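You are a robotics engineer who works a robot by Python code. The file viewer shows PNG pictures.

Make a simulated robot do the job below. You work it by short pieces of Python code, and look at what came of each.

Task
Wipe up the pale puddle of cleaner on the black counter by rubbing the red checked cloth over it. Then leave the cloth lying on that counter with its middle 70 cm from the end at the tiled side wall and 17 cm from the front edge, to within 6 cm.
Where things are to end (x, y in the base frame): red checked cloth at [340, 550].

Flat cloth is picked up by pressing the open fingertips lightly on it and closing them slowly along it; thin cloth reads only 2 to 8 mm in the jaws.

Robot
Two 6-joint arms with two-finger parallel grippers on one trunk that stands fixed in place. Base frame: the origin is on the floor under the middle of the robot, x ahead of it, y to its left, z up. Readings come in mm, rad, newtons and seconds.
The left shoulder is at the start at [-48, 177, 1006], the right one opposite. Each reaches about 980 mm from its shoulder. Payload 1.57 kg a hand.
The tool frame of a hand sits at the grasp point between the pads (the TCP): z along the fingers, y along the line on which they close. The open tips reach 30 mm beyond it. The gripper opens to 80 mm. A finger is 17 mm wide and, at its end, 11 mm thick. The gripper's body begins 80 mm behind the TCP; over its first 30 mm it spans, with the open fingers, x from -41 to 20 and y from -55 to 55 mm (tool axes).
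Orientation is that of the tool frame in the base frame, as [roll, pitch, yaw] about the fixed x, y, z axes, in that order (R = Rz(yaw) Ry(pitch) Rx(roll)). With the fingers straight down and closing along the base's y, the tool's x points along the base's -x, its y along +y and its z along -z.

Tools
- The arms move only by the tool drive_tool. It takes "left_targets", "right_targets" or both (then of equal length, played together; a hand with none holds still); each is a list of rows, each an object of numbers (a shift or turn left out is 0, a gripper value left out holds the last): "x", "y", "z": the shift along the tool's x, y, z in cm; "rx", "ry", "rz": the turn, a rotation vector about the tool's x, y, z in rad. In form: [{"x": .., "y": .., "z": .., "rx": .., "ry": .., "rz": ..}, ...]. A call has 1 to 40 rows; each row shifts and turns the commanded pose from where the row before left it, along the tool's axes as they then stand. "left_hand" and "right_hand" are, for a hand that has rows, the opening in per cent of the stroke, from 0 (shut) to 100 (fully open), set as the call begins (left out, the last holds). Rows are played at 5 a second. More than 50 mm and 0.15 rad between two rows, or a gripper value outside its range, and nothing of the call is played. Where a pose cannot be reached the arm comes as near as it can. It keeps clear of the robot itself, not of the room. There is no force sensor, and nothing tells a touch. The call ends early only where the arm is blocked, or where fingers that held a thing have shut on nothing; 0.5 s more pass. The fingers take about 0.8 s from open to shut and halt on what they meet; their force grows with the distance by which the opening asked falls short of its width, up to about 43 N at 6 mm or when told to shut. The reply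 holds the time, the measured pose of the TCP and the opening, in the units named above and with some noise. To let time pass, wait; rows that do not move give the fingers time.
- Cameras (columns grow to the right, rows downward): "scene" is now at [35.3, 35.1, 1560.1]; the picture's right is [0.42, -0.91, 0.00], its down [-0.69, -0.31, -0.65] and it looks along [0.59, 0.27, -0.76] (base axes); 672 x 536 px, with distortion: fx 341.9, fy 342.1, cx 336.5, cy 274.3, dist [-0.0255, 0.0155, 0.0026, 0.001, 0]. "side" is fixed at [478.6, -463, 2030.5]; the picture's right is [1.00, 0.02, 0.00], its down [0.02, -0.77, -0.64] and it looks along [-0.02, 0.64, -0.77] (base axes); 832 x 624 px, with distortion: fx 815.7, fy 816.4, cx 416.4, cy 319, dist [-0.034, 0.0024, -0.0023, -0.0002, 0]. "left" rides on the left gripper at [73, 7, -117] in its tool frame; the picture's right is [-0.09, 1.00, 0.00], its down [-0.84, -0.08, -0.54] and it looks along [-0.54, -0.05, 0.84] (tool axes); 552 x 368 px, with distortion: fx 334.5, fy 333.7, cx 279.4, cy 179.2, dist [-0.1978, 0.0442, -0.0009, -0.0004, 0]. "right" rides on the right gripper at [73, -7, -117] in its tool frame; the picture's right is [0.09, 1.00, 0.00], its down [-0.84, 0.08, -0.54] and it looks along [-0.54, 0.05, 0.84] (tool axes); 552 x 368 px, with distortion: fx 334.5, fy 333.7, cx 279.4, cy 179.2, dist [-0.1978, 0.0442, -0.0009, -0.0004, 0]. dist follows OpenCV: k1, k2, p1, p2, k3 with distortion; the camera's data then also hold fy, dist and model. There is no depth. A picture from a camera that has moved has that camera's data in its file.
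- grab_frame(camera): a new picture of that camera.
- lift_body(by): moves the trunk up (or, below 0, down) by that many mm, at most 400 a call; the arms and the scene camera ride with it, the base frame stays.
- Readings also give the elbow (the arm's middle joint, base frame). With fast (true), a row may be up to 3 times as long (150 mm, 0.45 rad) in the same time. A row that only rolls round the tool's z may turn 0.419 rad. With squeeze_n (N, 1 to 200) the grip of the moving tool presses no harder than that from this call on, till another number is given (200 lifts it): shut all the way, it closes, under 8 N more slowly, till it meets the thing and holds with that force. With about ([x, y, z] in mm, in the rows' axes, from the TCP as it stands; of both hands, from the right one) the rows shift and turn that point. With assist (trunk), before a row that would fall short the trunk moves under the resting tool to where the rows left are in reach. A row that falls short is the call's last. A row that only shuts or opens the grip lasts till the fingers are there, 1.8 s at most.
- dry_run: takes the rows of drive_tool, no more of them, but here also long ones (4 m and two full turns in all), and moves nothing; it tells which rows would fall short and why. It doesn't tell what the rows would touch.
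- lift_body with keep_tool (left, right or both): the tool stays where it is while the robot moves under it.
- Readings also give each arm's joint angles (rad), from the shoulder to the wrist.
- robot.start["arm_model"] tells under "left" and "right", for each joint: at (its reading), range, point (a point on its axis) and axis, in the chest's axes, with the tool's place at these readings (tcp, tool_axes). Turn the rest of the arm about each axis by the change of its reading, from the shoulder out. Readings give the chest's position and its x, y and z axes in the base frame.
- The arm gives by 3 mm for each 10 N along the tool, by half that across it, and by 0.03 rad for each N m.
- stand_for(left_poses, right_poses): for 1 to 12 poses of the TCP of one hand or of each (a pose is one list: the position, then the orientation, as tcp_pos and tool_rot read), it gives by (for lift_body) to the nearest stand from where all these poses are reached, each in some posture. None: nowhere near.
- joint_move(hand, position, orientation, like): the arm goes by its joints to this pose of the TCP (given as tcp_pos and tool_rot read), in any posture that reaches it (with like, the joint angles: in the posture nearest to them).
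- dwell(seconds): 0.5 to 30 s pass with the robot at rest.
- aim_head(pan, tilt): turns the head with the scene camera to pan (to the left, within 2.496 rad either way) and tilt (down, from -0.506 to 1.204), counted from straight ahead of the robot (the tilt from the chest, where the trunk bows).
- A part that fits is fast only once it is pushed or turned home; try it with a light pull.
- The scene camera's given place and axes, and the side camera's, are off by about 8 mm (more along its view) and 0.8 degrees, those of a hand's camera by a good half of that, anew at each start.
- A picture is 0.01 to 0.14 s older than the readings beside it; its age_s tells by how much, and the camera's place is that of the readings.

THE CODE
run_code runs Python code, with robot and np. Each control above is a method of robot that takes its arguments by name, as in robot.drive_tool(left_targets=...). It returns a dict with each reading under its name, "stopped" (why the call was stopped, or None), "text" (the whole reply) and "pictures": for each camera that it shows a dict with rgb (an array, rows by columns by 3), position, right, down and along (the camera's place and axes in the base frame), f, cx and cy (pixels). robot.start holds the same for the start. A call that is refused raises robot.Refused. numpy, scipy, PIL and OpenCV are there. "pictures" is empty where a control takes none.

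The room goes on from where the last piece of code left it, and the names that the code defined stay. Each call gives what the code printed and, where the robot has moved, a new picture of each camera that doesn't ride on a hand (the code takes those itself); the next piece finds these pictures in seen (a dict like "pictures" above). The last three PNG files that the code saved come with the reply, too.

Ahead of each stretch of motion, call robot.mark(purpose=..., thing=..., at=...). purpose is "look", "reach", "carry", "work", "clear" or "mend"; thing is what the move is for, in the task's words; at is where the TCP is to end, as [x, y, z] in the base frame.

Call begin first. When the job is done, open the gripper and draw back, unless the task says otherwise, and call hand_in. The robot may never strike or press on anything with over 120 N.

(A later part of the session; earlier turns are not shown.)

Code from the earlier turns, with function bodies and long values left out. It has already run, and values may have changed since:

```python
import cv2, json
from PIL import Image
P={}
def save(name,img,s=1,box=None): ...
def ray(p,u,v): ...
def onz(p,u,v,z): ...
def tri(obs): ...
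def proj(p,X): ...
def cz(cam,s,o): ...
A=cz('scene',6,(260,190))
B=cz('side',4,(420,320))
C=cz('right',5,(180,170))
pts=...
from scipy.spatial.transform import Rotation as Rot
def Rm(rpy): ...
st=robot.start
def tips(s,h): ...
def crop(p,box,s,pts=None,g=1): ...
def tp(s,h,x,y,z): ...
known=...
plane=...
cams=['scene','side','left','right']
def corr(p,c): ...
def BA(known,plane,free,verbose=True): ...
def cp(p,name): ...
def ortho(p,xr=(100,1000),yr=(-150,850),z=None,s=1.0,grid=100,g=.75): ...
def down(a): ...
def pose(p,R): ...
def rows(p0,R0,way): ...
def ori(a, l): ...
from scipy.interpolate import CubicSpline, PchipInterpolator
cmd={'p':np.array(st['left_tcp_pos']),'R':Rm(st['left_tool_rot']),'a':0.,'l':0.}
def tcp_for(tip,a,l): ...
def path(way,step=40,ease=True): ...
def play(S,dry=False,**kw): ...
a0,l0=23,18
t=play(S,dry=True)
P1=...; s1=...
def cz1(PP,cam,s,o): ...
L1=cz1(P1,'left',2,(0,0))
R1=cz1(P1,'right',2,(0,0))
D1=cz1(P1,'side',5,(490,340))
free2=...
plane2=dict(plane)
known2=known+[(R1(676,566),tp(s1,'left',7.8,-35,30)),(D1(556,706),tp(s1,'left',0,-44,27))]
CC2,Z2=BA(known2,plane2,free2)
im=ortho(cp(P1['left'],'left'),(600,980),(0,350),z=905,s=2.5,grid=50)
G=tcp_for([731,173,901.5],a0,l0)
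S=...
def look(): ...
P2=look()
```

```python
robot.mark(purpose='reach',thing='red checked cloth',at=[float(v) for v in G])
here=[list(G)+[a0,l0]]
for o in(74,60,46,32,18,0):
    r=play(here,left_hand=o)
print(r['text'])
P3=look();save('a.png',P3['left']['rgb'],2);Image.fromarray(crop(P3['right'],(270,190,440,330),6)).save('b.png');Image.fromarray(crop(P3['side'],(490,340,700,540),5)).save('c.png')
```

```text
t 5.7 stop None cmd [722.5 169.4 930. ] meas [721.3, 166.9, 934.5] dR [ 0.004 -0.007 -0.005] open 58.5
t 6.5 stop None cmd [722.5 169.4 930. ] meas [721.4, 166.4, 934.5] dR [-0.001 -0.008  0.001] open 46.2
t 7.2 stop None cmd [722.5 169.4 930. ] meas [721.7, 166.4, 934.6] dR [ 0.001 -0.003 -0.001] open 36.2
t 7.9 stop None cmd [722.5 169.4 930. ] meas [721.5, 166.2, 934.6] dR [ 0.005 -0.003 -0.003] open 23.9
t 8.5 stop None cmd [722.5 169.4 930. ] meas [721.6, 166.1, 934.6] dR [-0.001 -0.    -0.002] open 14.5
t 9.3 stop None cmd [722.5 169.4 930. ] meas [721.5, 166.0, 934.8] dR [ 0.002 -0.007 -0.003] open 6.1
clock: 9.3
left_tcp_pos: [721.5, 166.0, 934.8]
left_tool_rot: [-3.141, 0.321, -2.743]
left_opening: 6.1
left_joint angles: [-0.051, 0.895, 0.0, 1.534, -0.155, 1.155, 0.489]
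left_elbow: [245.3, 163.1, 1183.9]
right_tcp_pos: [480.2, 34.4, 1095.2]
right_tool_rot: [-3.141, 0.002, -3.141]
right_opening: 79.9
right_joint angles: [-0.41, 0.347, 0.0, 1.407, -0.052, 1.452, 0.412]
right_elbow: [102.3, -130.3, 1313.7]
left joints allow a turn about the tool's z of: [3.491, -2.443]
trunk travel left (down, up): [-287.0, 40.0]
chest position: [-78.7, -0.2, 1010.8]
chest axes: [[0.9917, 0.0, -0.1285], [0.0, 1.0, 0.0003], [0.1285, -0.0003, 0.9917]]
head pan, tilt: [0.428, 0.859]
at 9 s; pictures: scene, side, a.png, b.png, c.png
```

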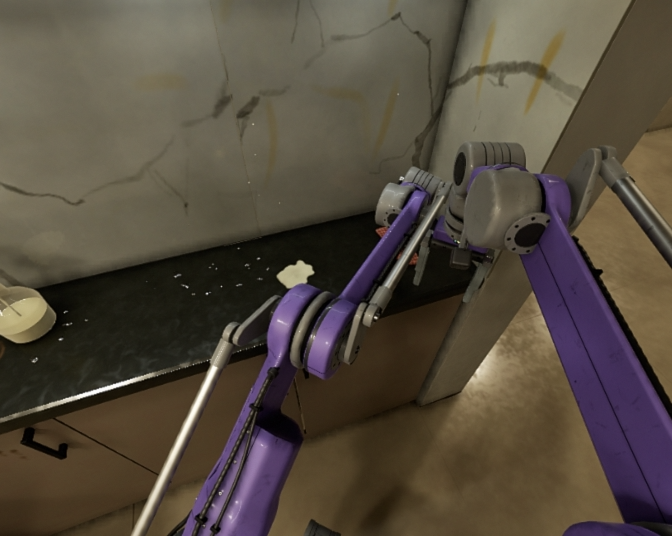

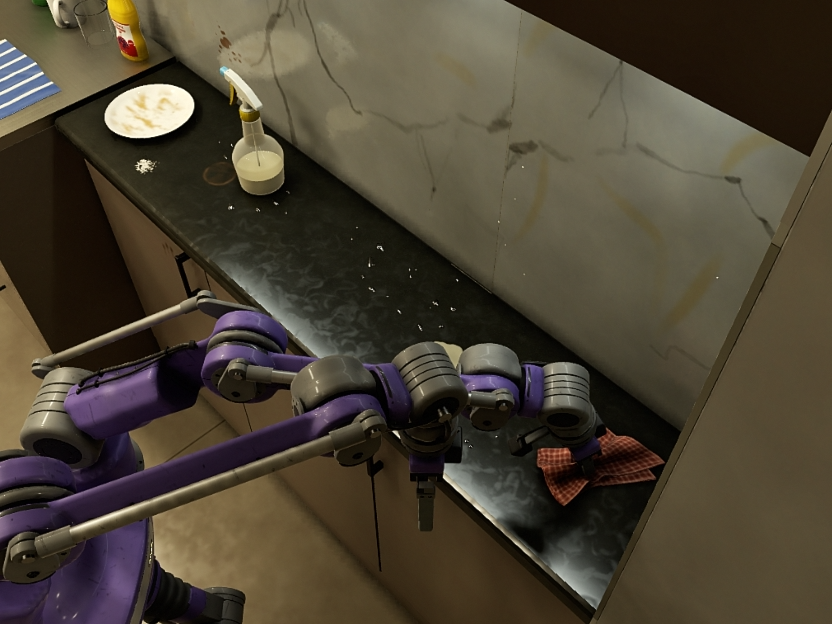

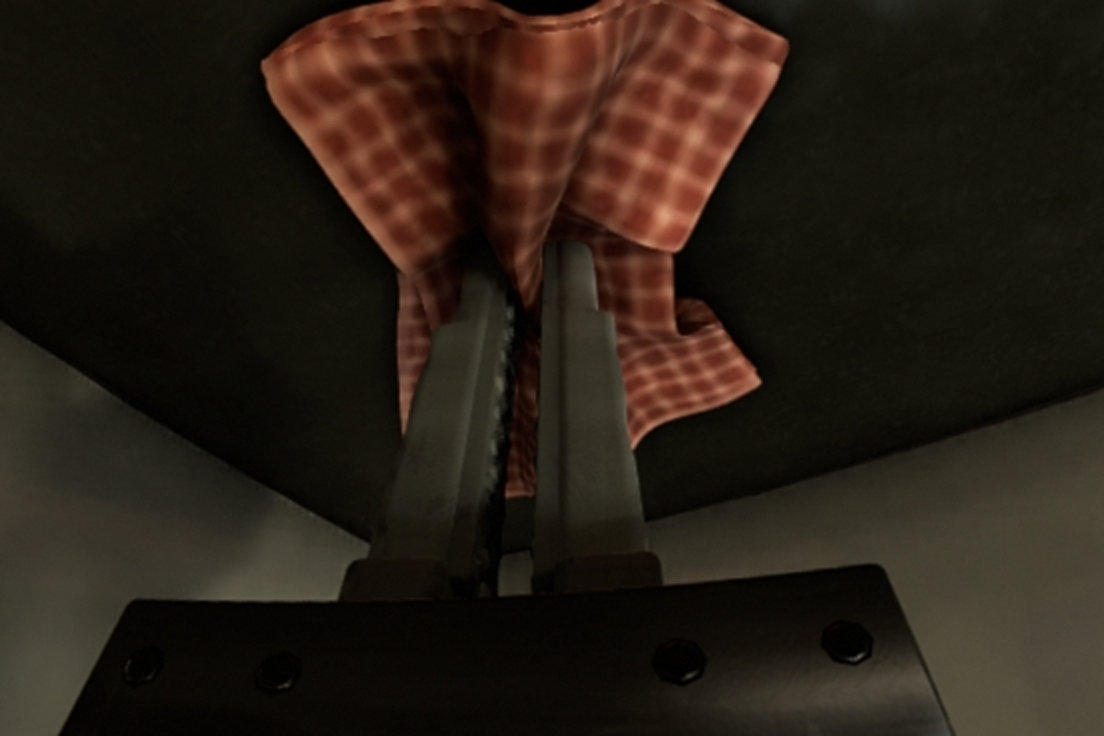

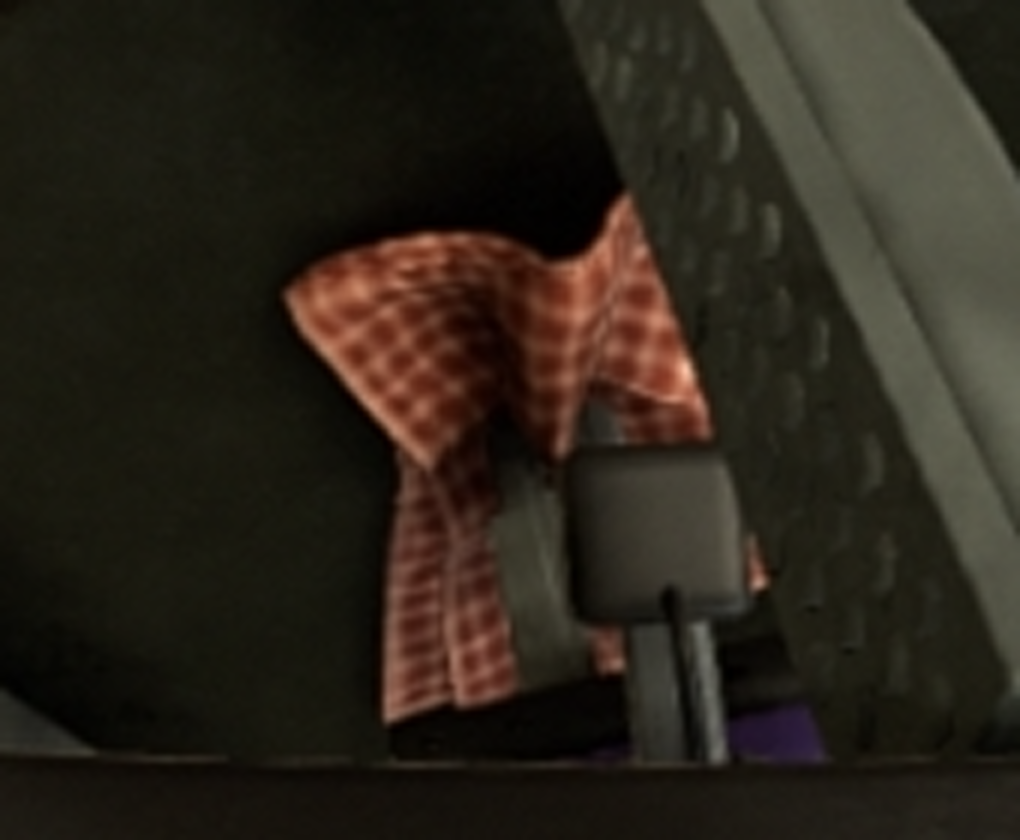

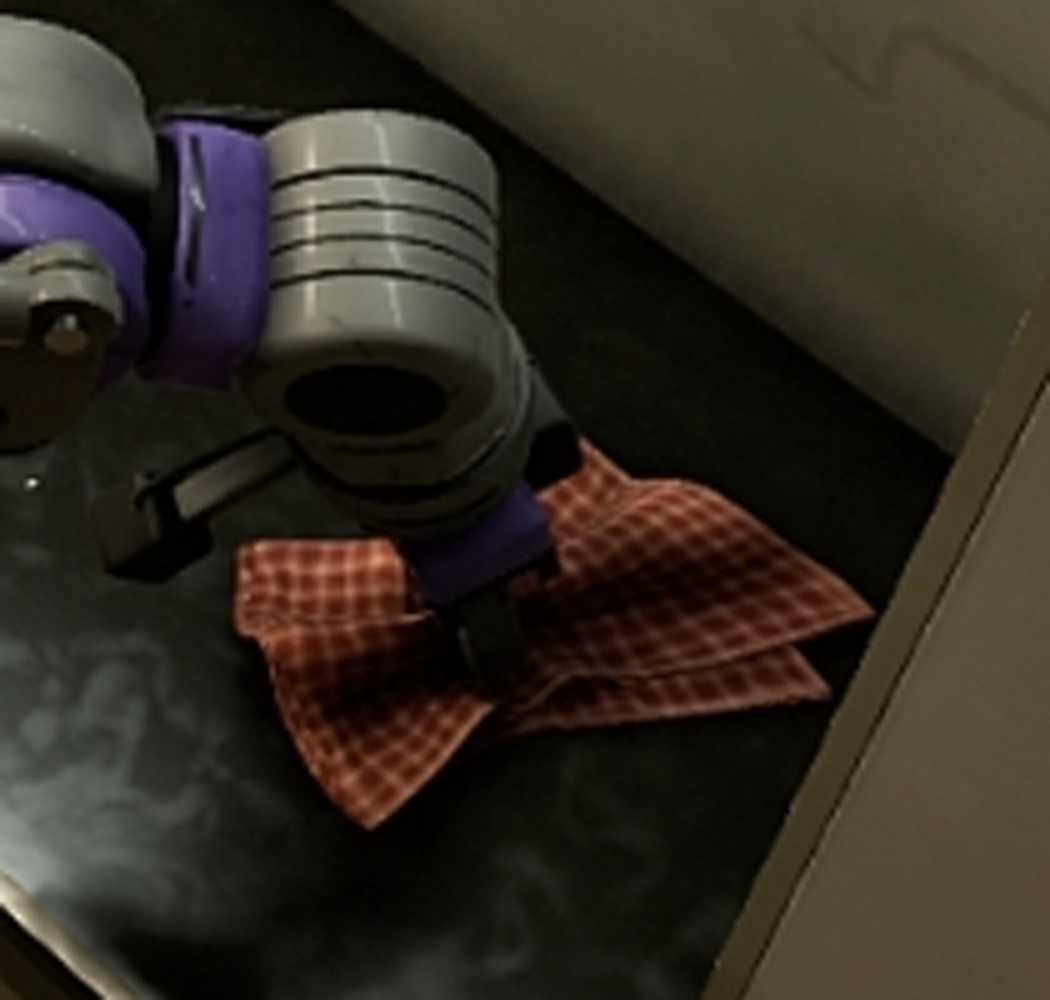

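```python
e1=np.array([-.712,.702]);e2=np.array([.702,.712]);PC=np.array([516.,378])
def W(s,d,z,a=45,l=18):
    q=PC+s*e1+d*e2;t=tcp_for([q[0],q[1],0],a,l);return [t[0],t[1],z,a,l]
S=path([[G[0]-8,G[1]+5,958,24,18],[650,232,966,34,18],W(-115,-8,956,44),W(-100,-8,942)],30)
t=play(S,dry=True);print(len(S),t)
if t.startswith('every'):
    robot.mark(purpose='carry',thing='red checked cloth',at=[float(v) for v in S[-1][:3]])
    r=play(S)
    P4=look();save('a.png',P4['left']['rgb'],2);save('b.png',P4['right']['rgb'],2);Image.fromarray(crop(P4['side'],(390,240,700,540),3)).save('c.png')
```

```text
10 every row is in reach
t 11.8 stop None cmd [575.  295.5 942. ] meas [574.4, 295.3, 942.0] dR [ 0.004 -0.003 -0.002] open 6.0
at 12 s; pictures: scene, side, a.png, b.png, c.png
```

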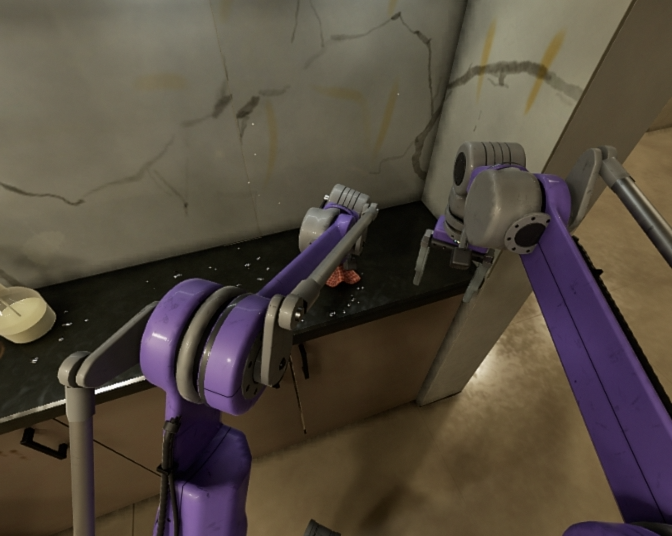

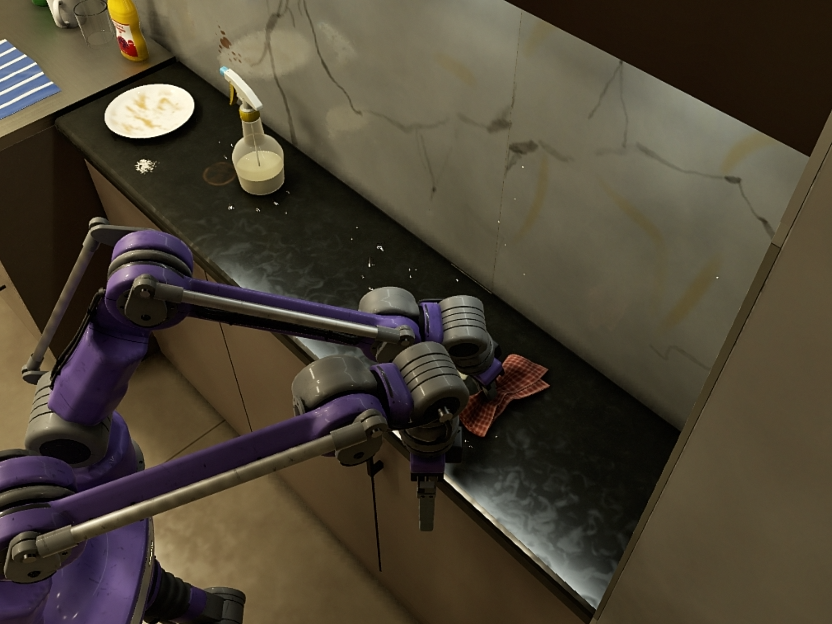

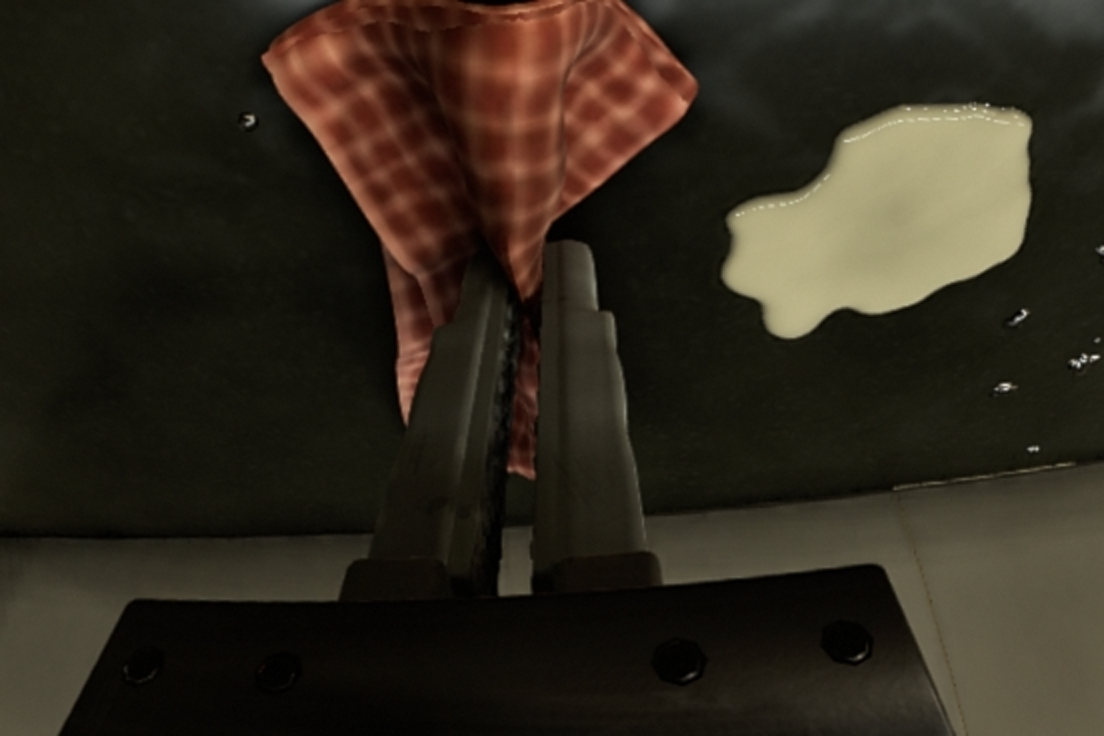

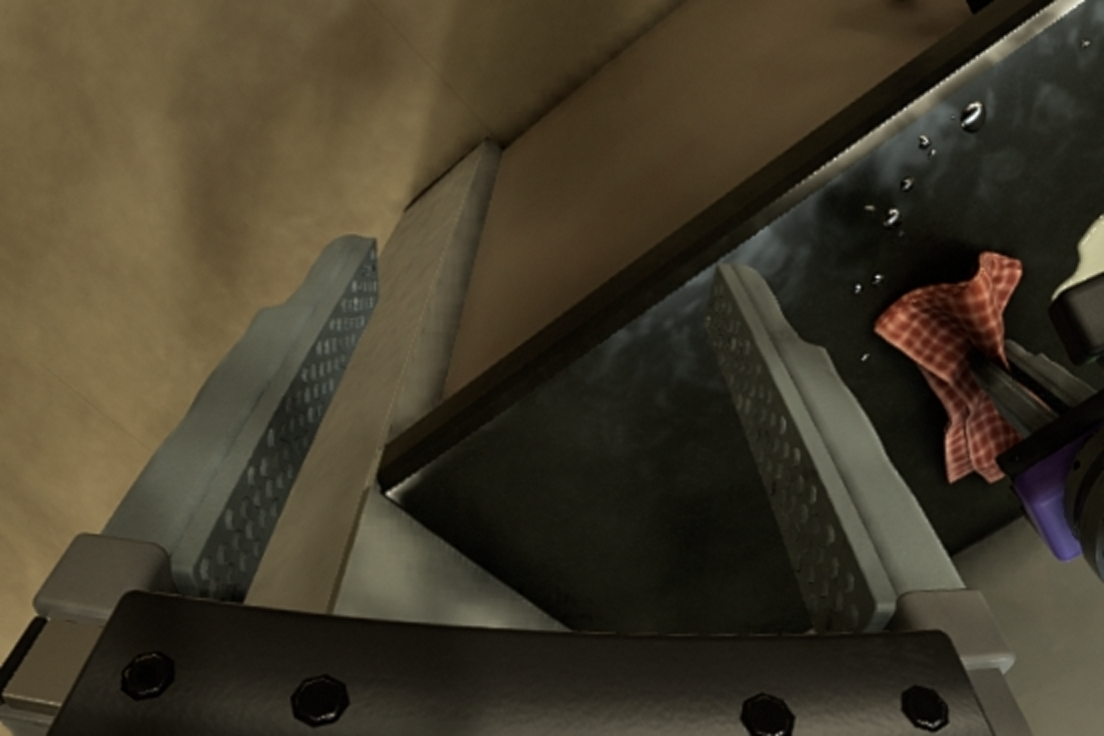

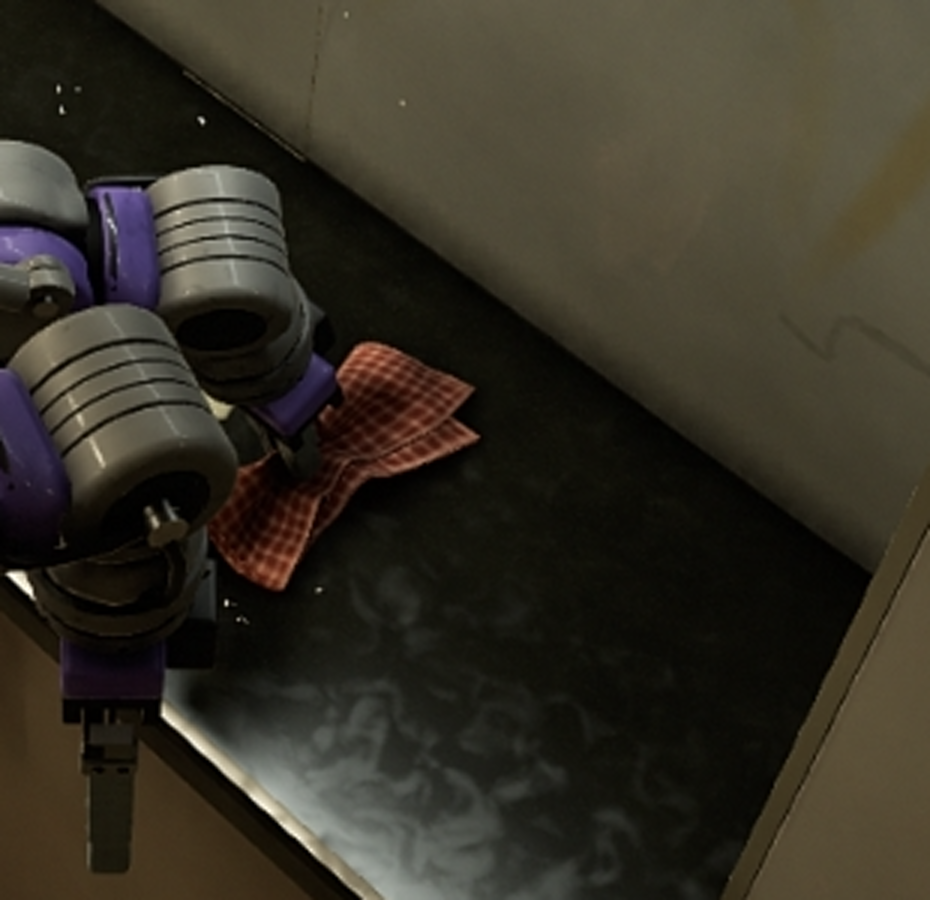

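```python
zw=933.5
S=path([W(-88,-16,936),W(-62,-27,zw),W(50,-27,zw),W(68,-14,zw),W(50,0,zw),W(-50,0,zw),W(-68,14,zw),W(-50,27,zw),W(60,27,zw),W(105,15,zw)],20)
t=play(S,dry=True);print(len(S),t)
if t.startswith('every'):
    robot.mark(purpose='work',thing='pale puddle of cleaner',at=[float(v) for v in S[-1][:3]])
    r=play(S)
    P5=look();save('a.png',P5['left']['rgb'],2);save('b.png',P5['right']['rgb'],2);Image.fromarray(crop(P5['scene'],(180,200,400,340),5)).save('c.png')
```

```text
28 every row is in reach
t 17.8 stop None cmd [445.2 455.8 933.5] meas [448.2, 453.2, 937.7] dR [ 0.003 -0.011 -0.003] open 6.2
at 18 s; pictures: scene, side, a.png, b.png, c.png
```

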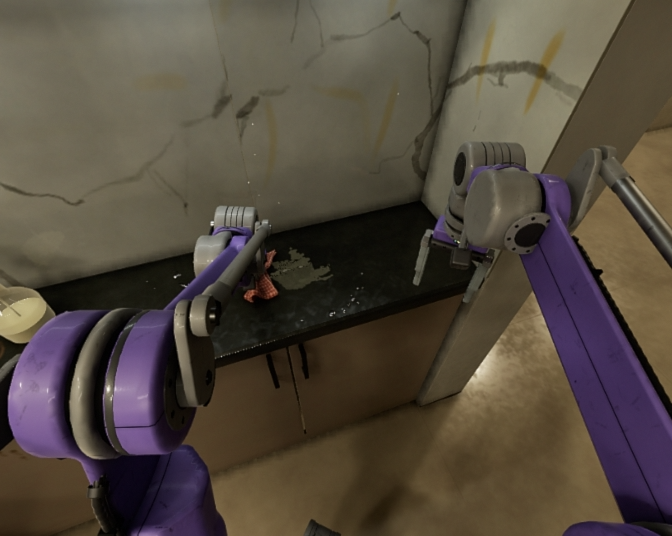

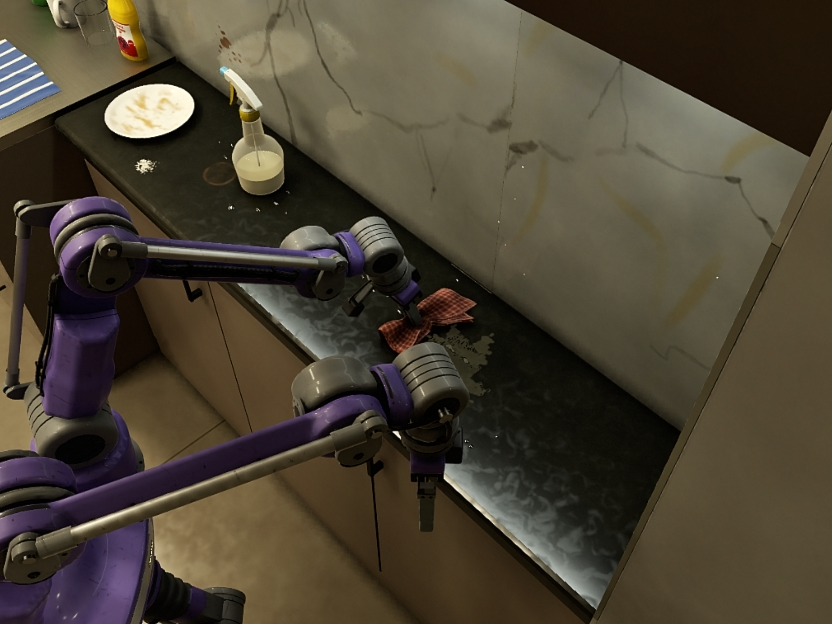

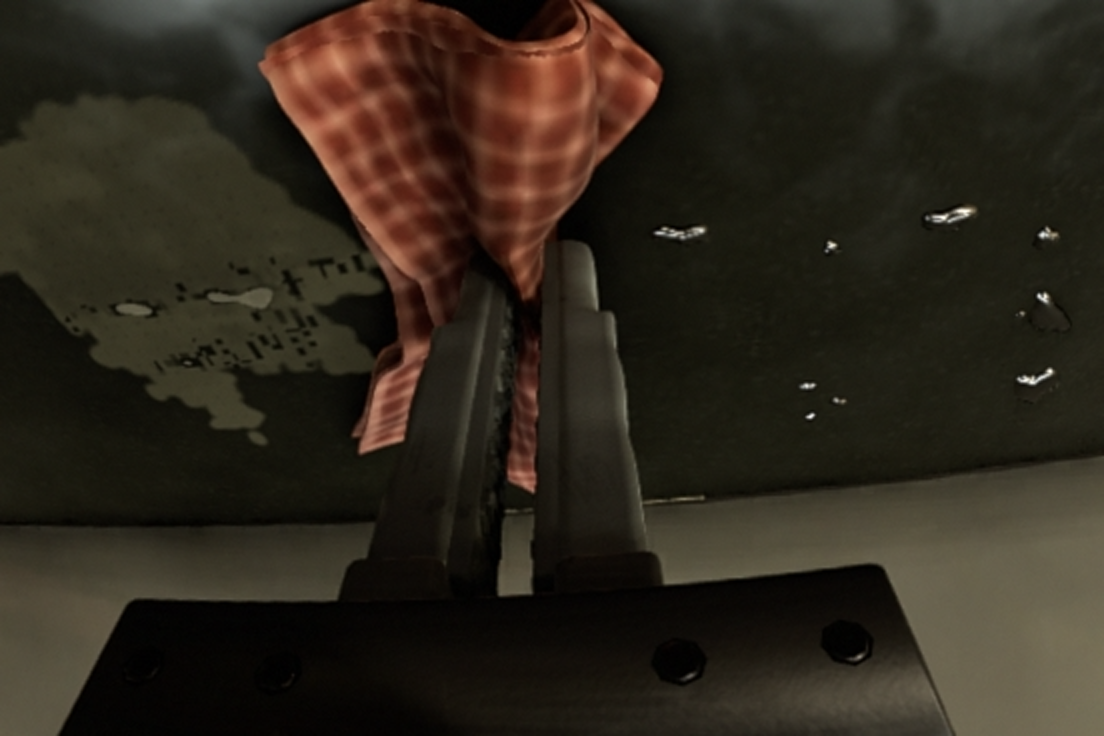

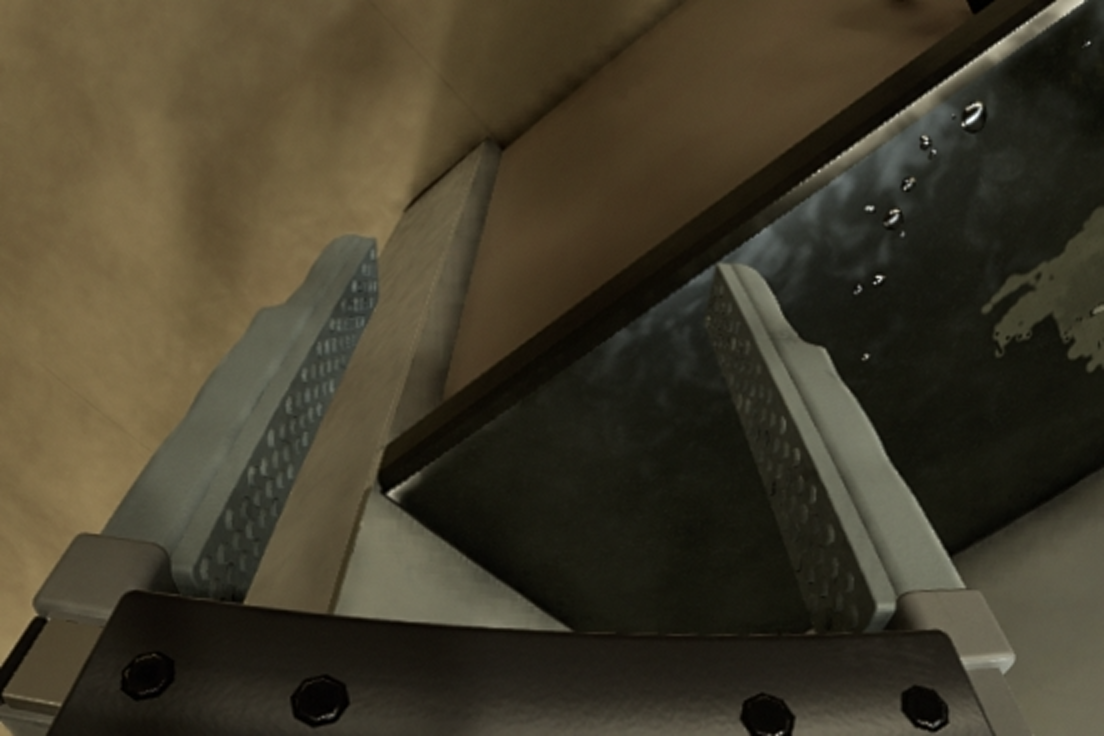

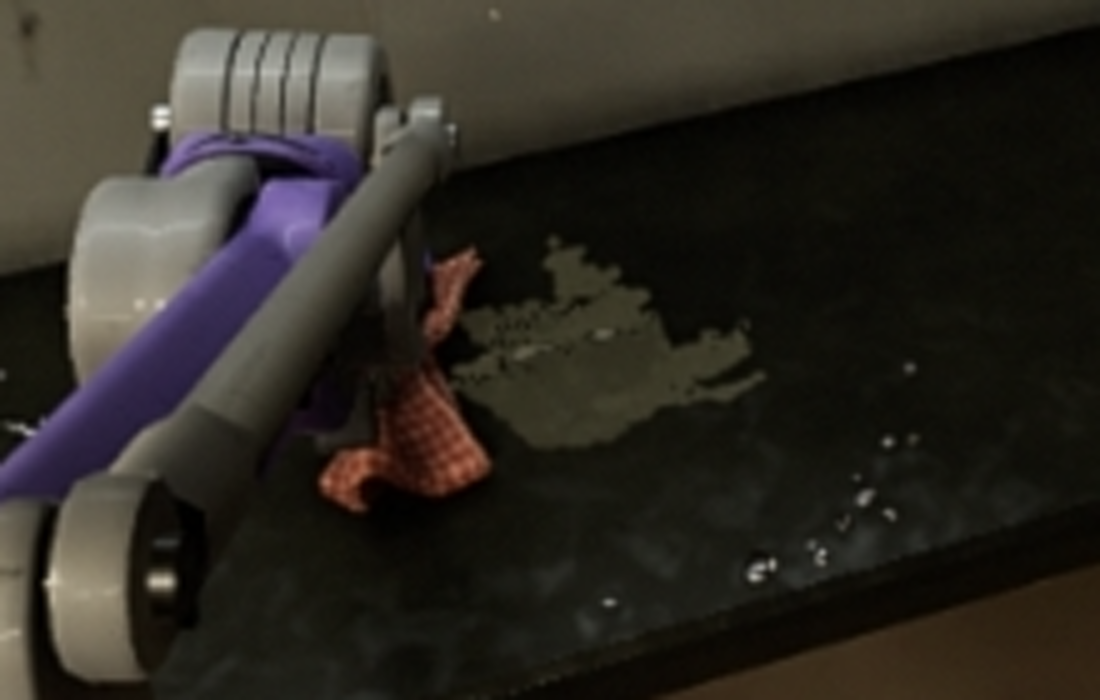

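```python
def osd(p,sr=(-180,320),dr=(-130,170),z=899.5,k=2.4,g=.65,grid=50):
    ss=np.arange(sr[1],sr[0],-1/k);ds=np.arange(dr[1],dr[0],-1/k);Sg,Dg=np.meshgrid(ss,ds)
    XY=PC+Sg.reshape(-1,1)*e1+Dg.reshape(-1,1)*e2
    Wd=np.c_[XY,np.full(len(XY),z)]-p['position']
    zc=Wd@p['along'];x=Wd@p['right']/zc;y=Wd@p['down']/zc;r2=x*x+y*y;k1,k2,p1,p2,k3=p['dist'];f=1+k1*r2+k2*r2*r2
    u=(x*f+2*p1*x*y+p2*(r2+2*x*x))*p['f']+p['cx'];v=(y*f+p1*(r2+2*y*y)+2*p2*x*y)*p['fy']+p['cy'];u[zc<=0]=-10
    im=cv2.remap(p['rgb'],u.reshape(Sg.shape).astype(np.float32),v.reshape(Sg.shape).astype(np.float32),cv2.INTER_CUBIC)
    im=(255*(im/255.)**g).astype(np.uint8)
    for s in range(-500,600,grid):
        if sr[0]<s<sr[1]:
            c=int((sr[1]-s)*k);im[::8,c]=(0,160,255);cv2.putText(im,str(s),(c+2,12),0,.4,(0,255,255))
        if dr[0]<s<dr[1]:
            c=int((dr[1]-s)*k);im[c,::8]=(0,160,255);cv2.putText(im,str(s),(2,c-2),0,.4,(0,255,255))
    return im
def maps(PP,cs=('scene','left','side'),**k):
    for n,c in zip('abc',cs): Image.fromarray(osd(PP[c],**k)).save(n+'.png')
maps(P5)
```

```text
at 18 s; pictures: a.png, b.png, c.png
```

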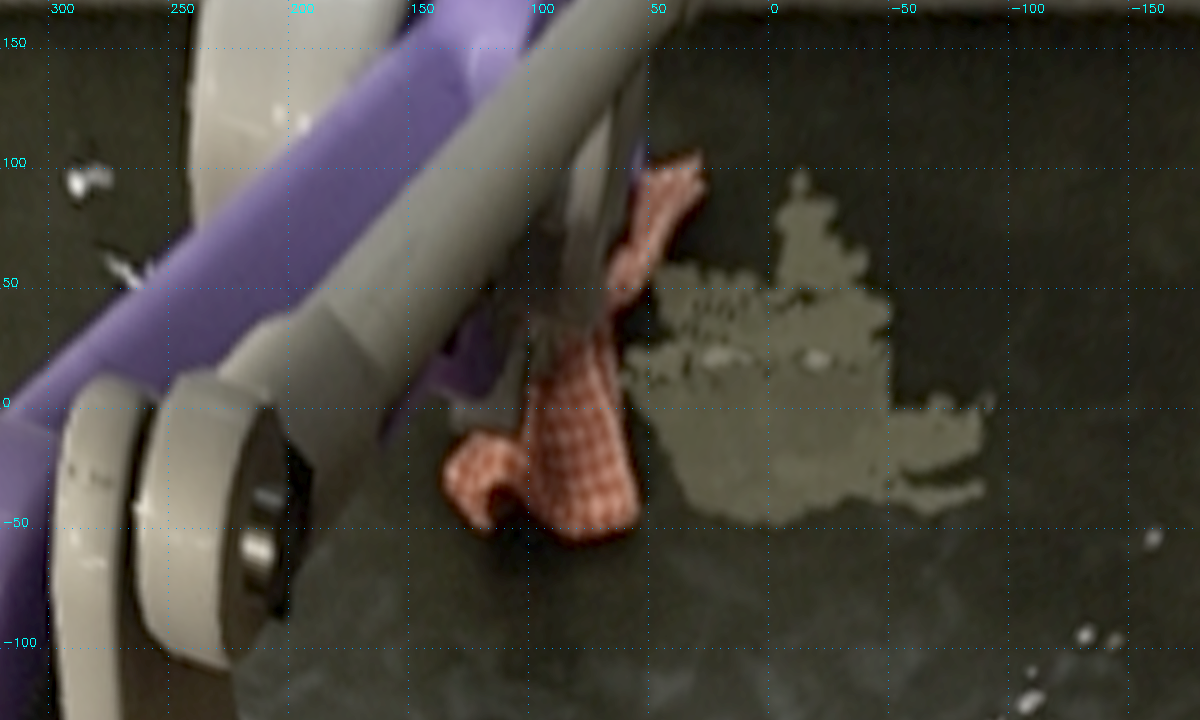

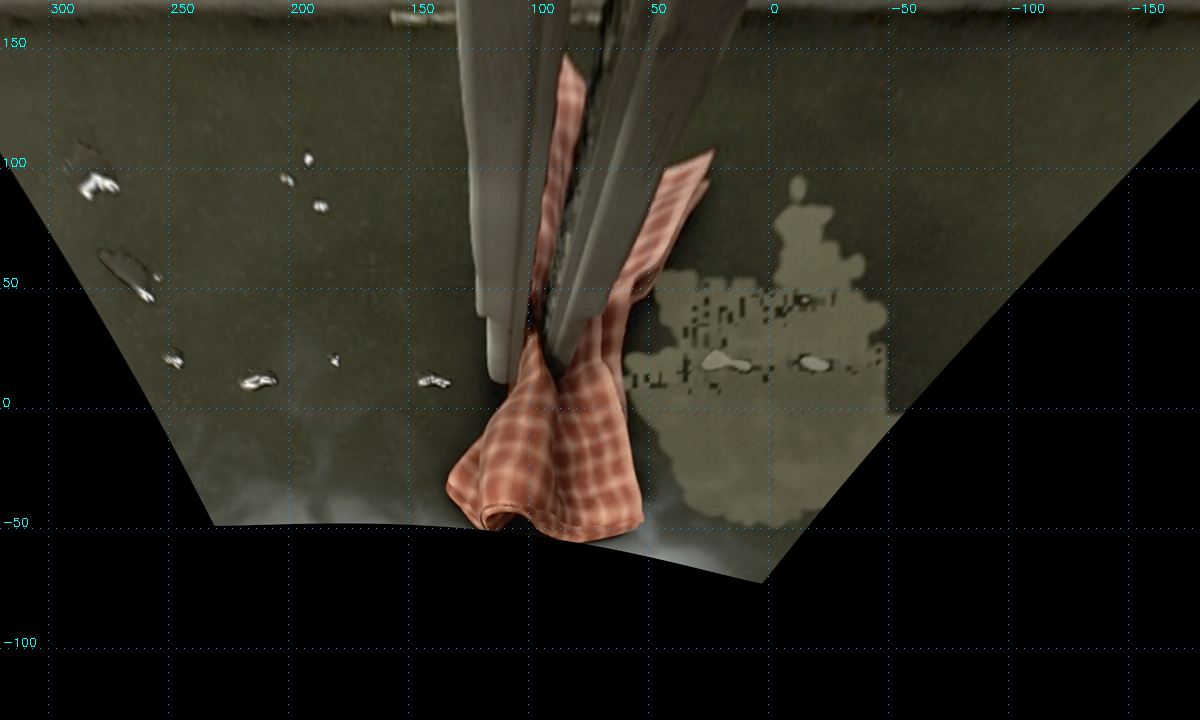

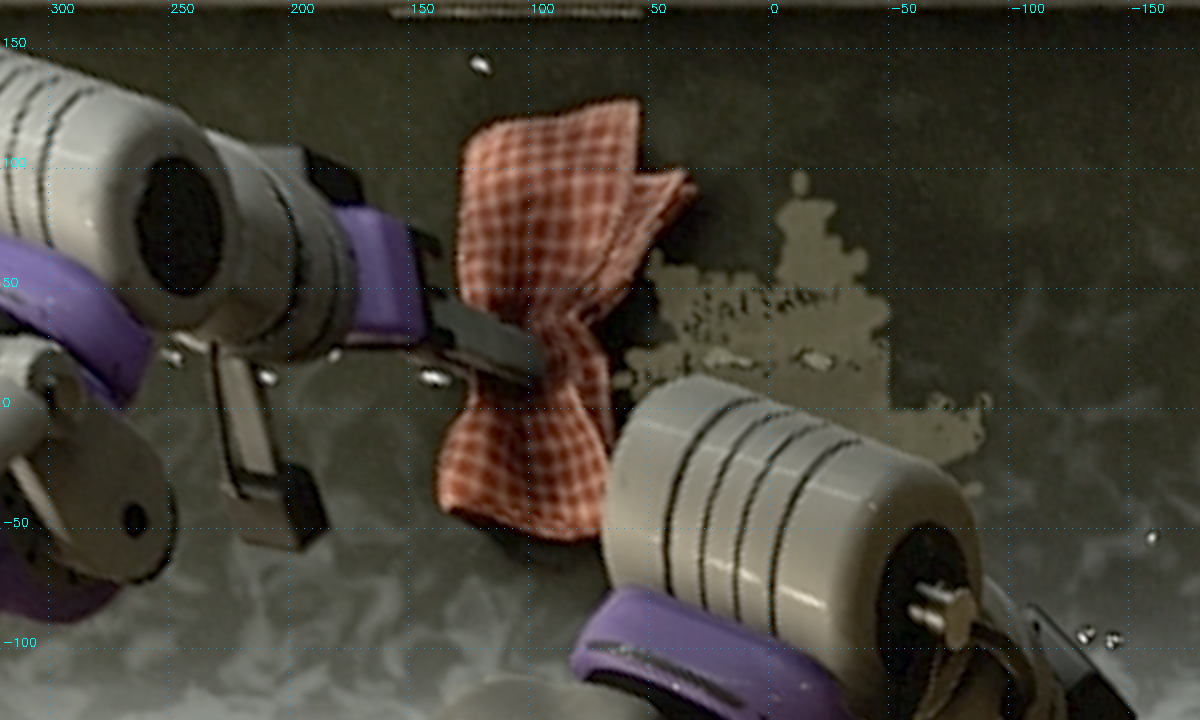

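```python
def run(S,purpose,thing,**kw):
    robot.mark(purpose=purpose,thing=thing,at=[float(v) for v in S[-1][:3]])
    t=play(S,dry=True)
    if not t.startswith('every'): print(t);return None
    return play(S,**kw)
zw=934
S=path([W(60,50,zw),W(-45,55,zw),W(-62,40,zw),W(-45,24,zw),W(55,20,zw),W(72,7,zw),W(55,-6,zw),W(-88,-8,zw),W(-104,-23,zw),W(-88,-38,zw),W(50,-38,zw),W(112,-22,zw)],21)
print(len(S))
r=run(S,'work','pale puddle of cleaner')
P6=look();maps(P6)
```

```text
38
t 25.6 stop None cmd [414.3 434.4 934. ] meas [417.0, 430.4, 935.4] dR [-0.002 -0.004 -0.   ] open 6.1
at 26 s; pictures: scene, side, a.png, b.png, c.png
```

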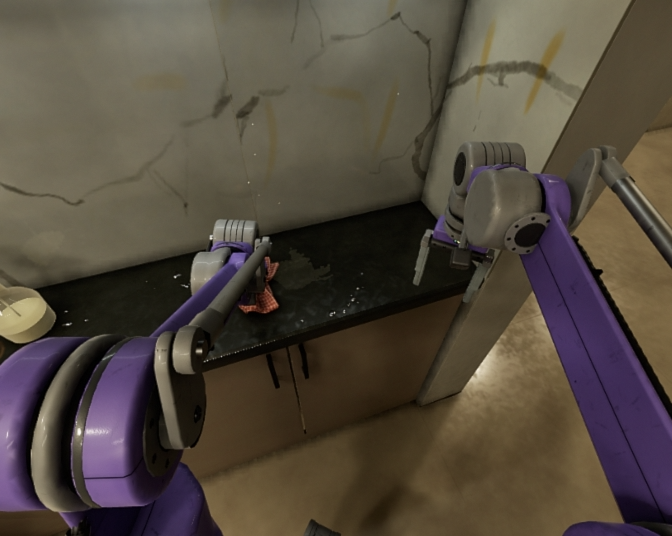

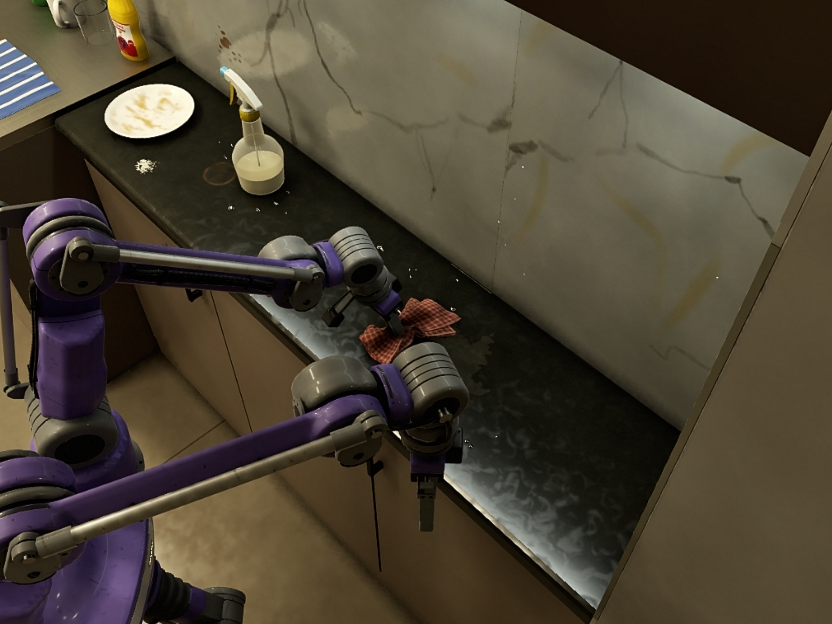

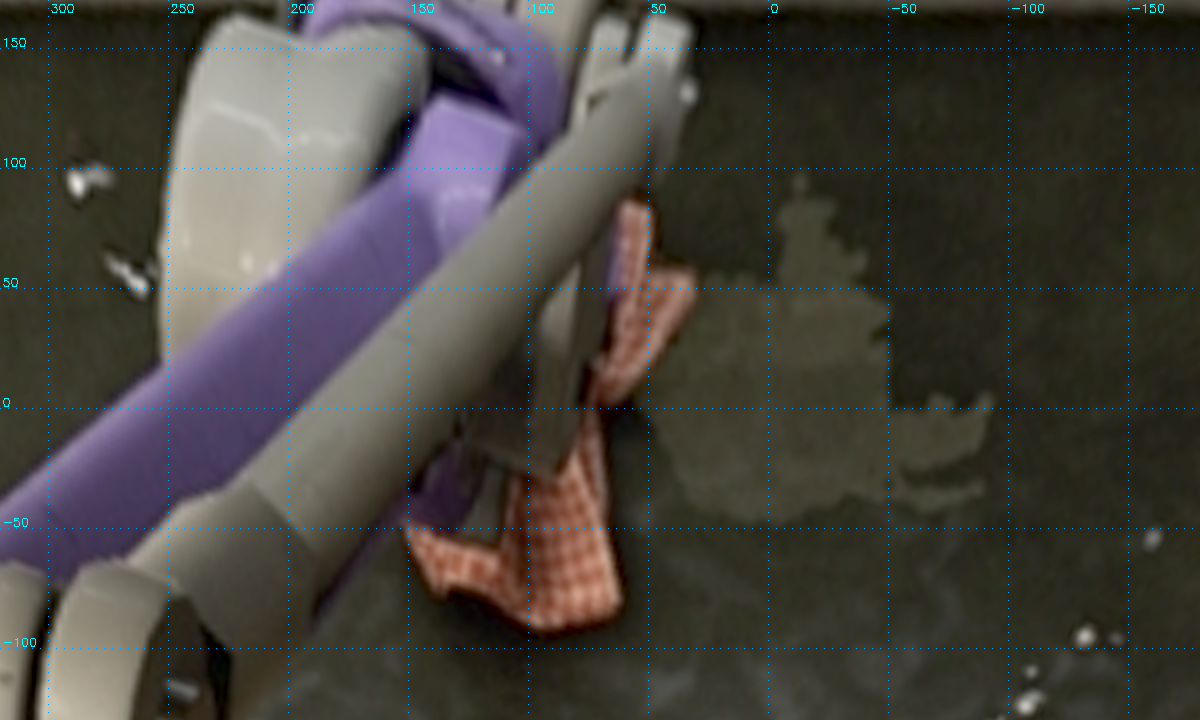

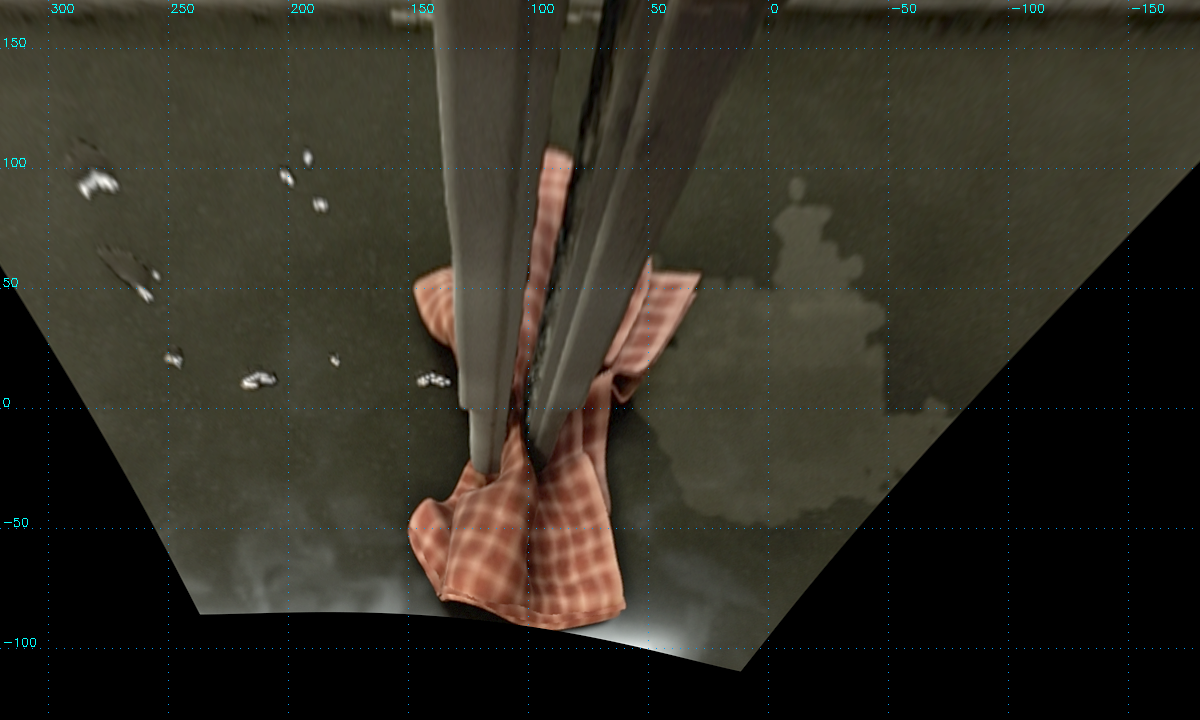

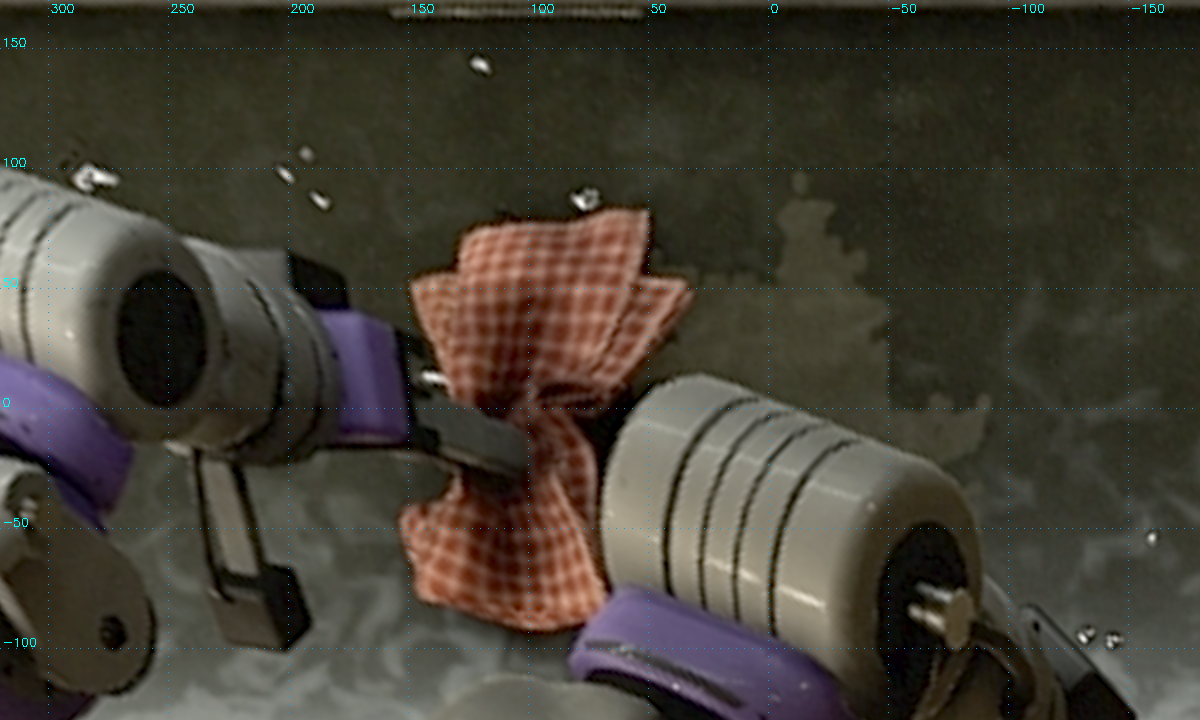

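```python
def val(p,s,d,h=8):
    return osd(p,(s-h,s+h),(d-h,d+h),k=1,g=1,grid=10000).reshape(-1,3).mean(0)[:2].mean()
def contrast(PP):
    return {c:[round(float(val(PP[c],s,d)),1) for s,d in[(0,-25),(-20,0),(-20,30),(-18,65),(-68,-12),(-80,50),(-75,25)]] for c in('scene','left')}
print('start',contrast({c:cp(P[c],c) for c in P}));print('5',contrast(P5));print('6',contrast(P6))
robot.dwell(seconds=3)
P7=look();print('7',contrast(P7));maps(P7,('scene','left'))
```

```text
start {'scene': [185.2, 186.4, 181.4, 14.0, 15.7, 13.6, 15.9], 'left': [192.0, 191.8, 185.0, 21.8, 20.0, 20.0, 21.1]}
5 {'scene': [53.9, 47.9, 59.5, 57.1, 58.6, 10.5, 11.6], 'left': [50.5, 44.4, 56.0, 60.2, 0.0, 18.5, 14.5]}
6 {'scene': [32.2, 27.4, 34.9, 32.2, 32.3, 13.7, 12.6], 'left': [32.4, 29.6, 39.7, 42.1, 24.2, 23.3, 20.9]}
7 {'scene': [27.5, 22.7, 28.2, 26.4, 26.0, 13.5, 12.5], 'left': [28.5, 25.5, 34.8, 37.2, 21.1, 23.7, 21.3]}
at 29 s; pictures: scene, side, a.png, b.png
```

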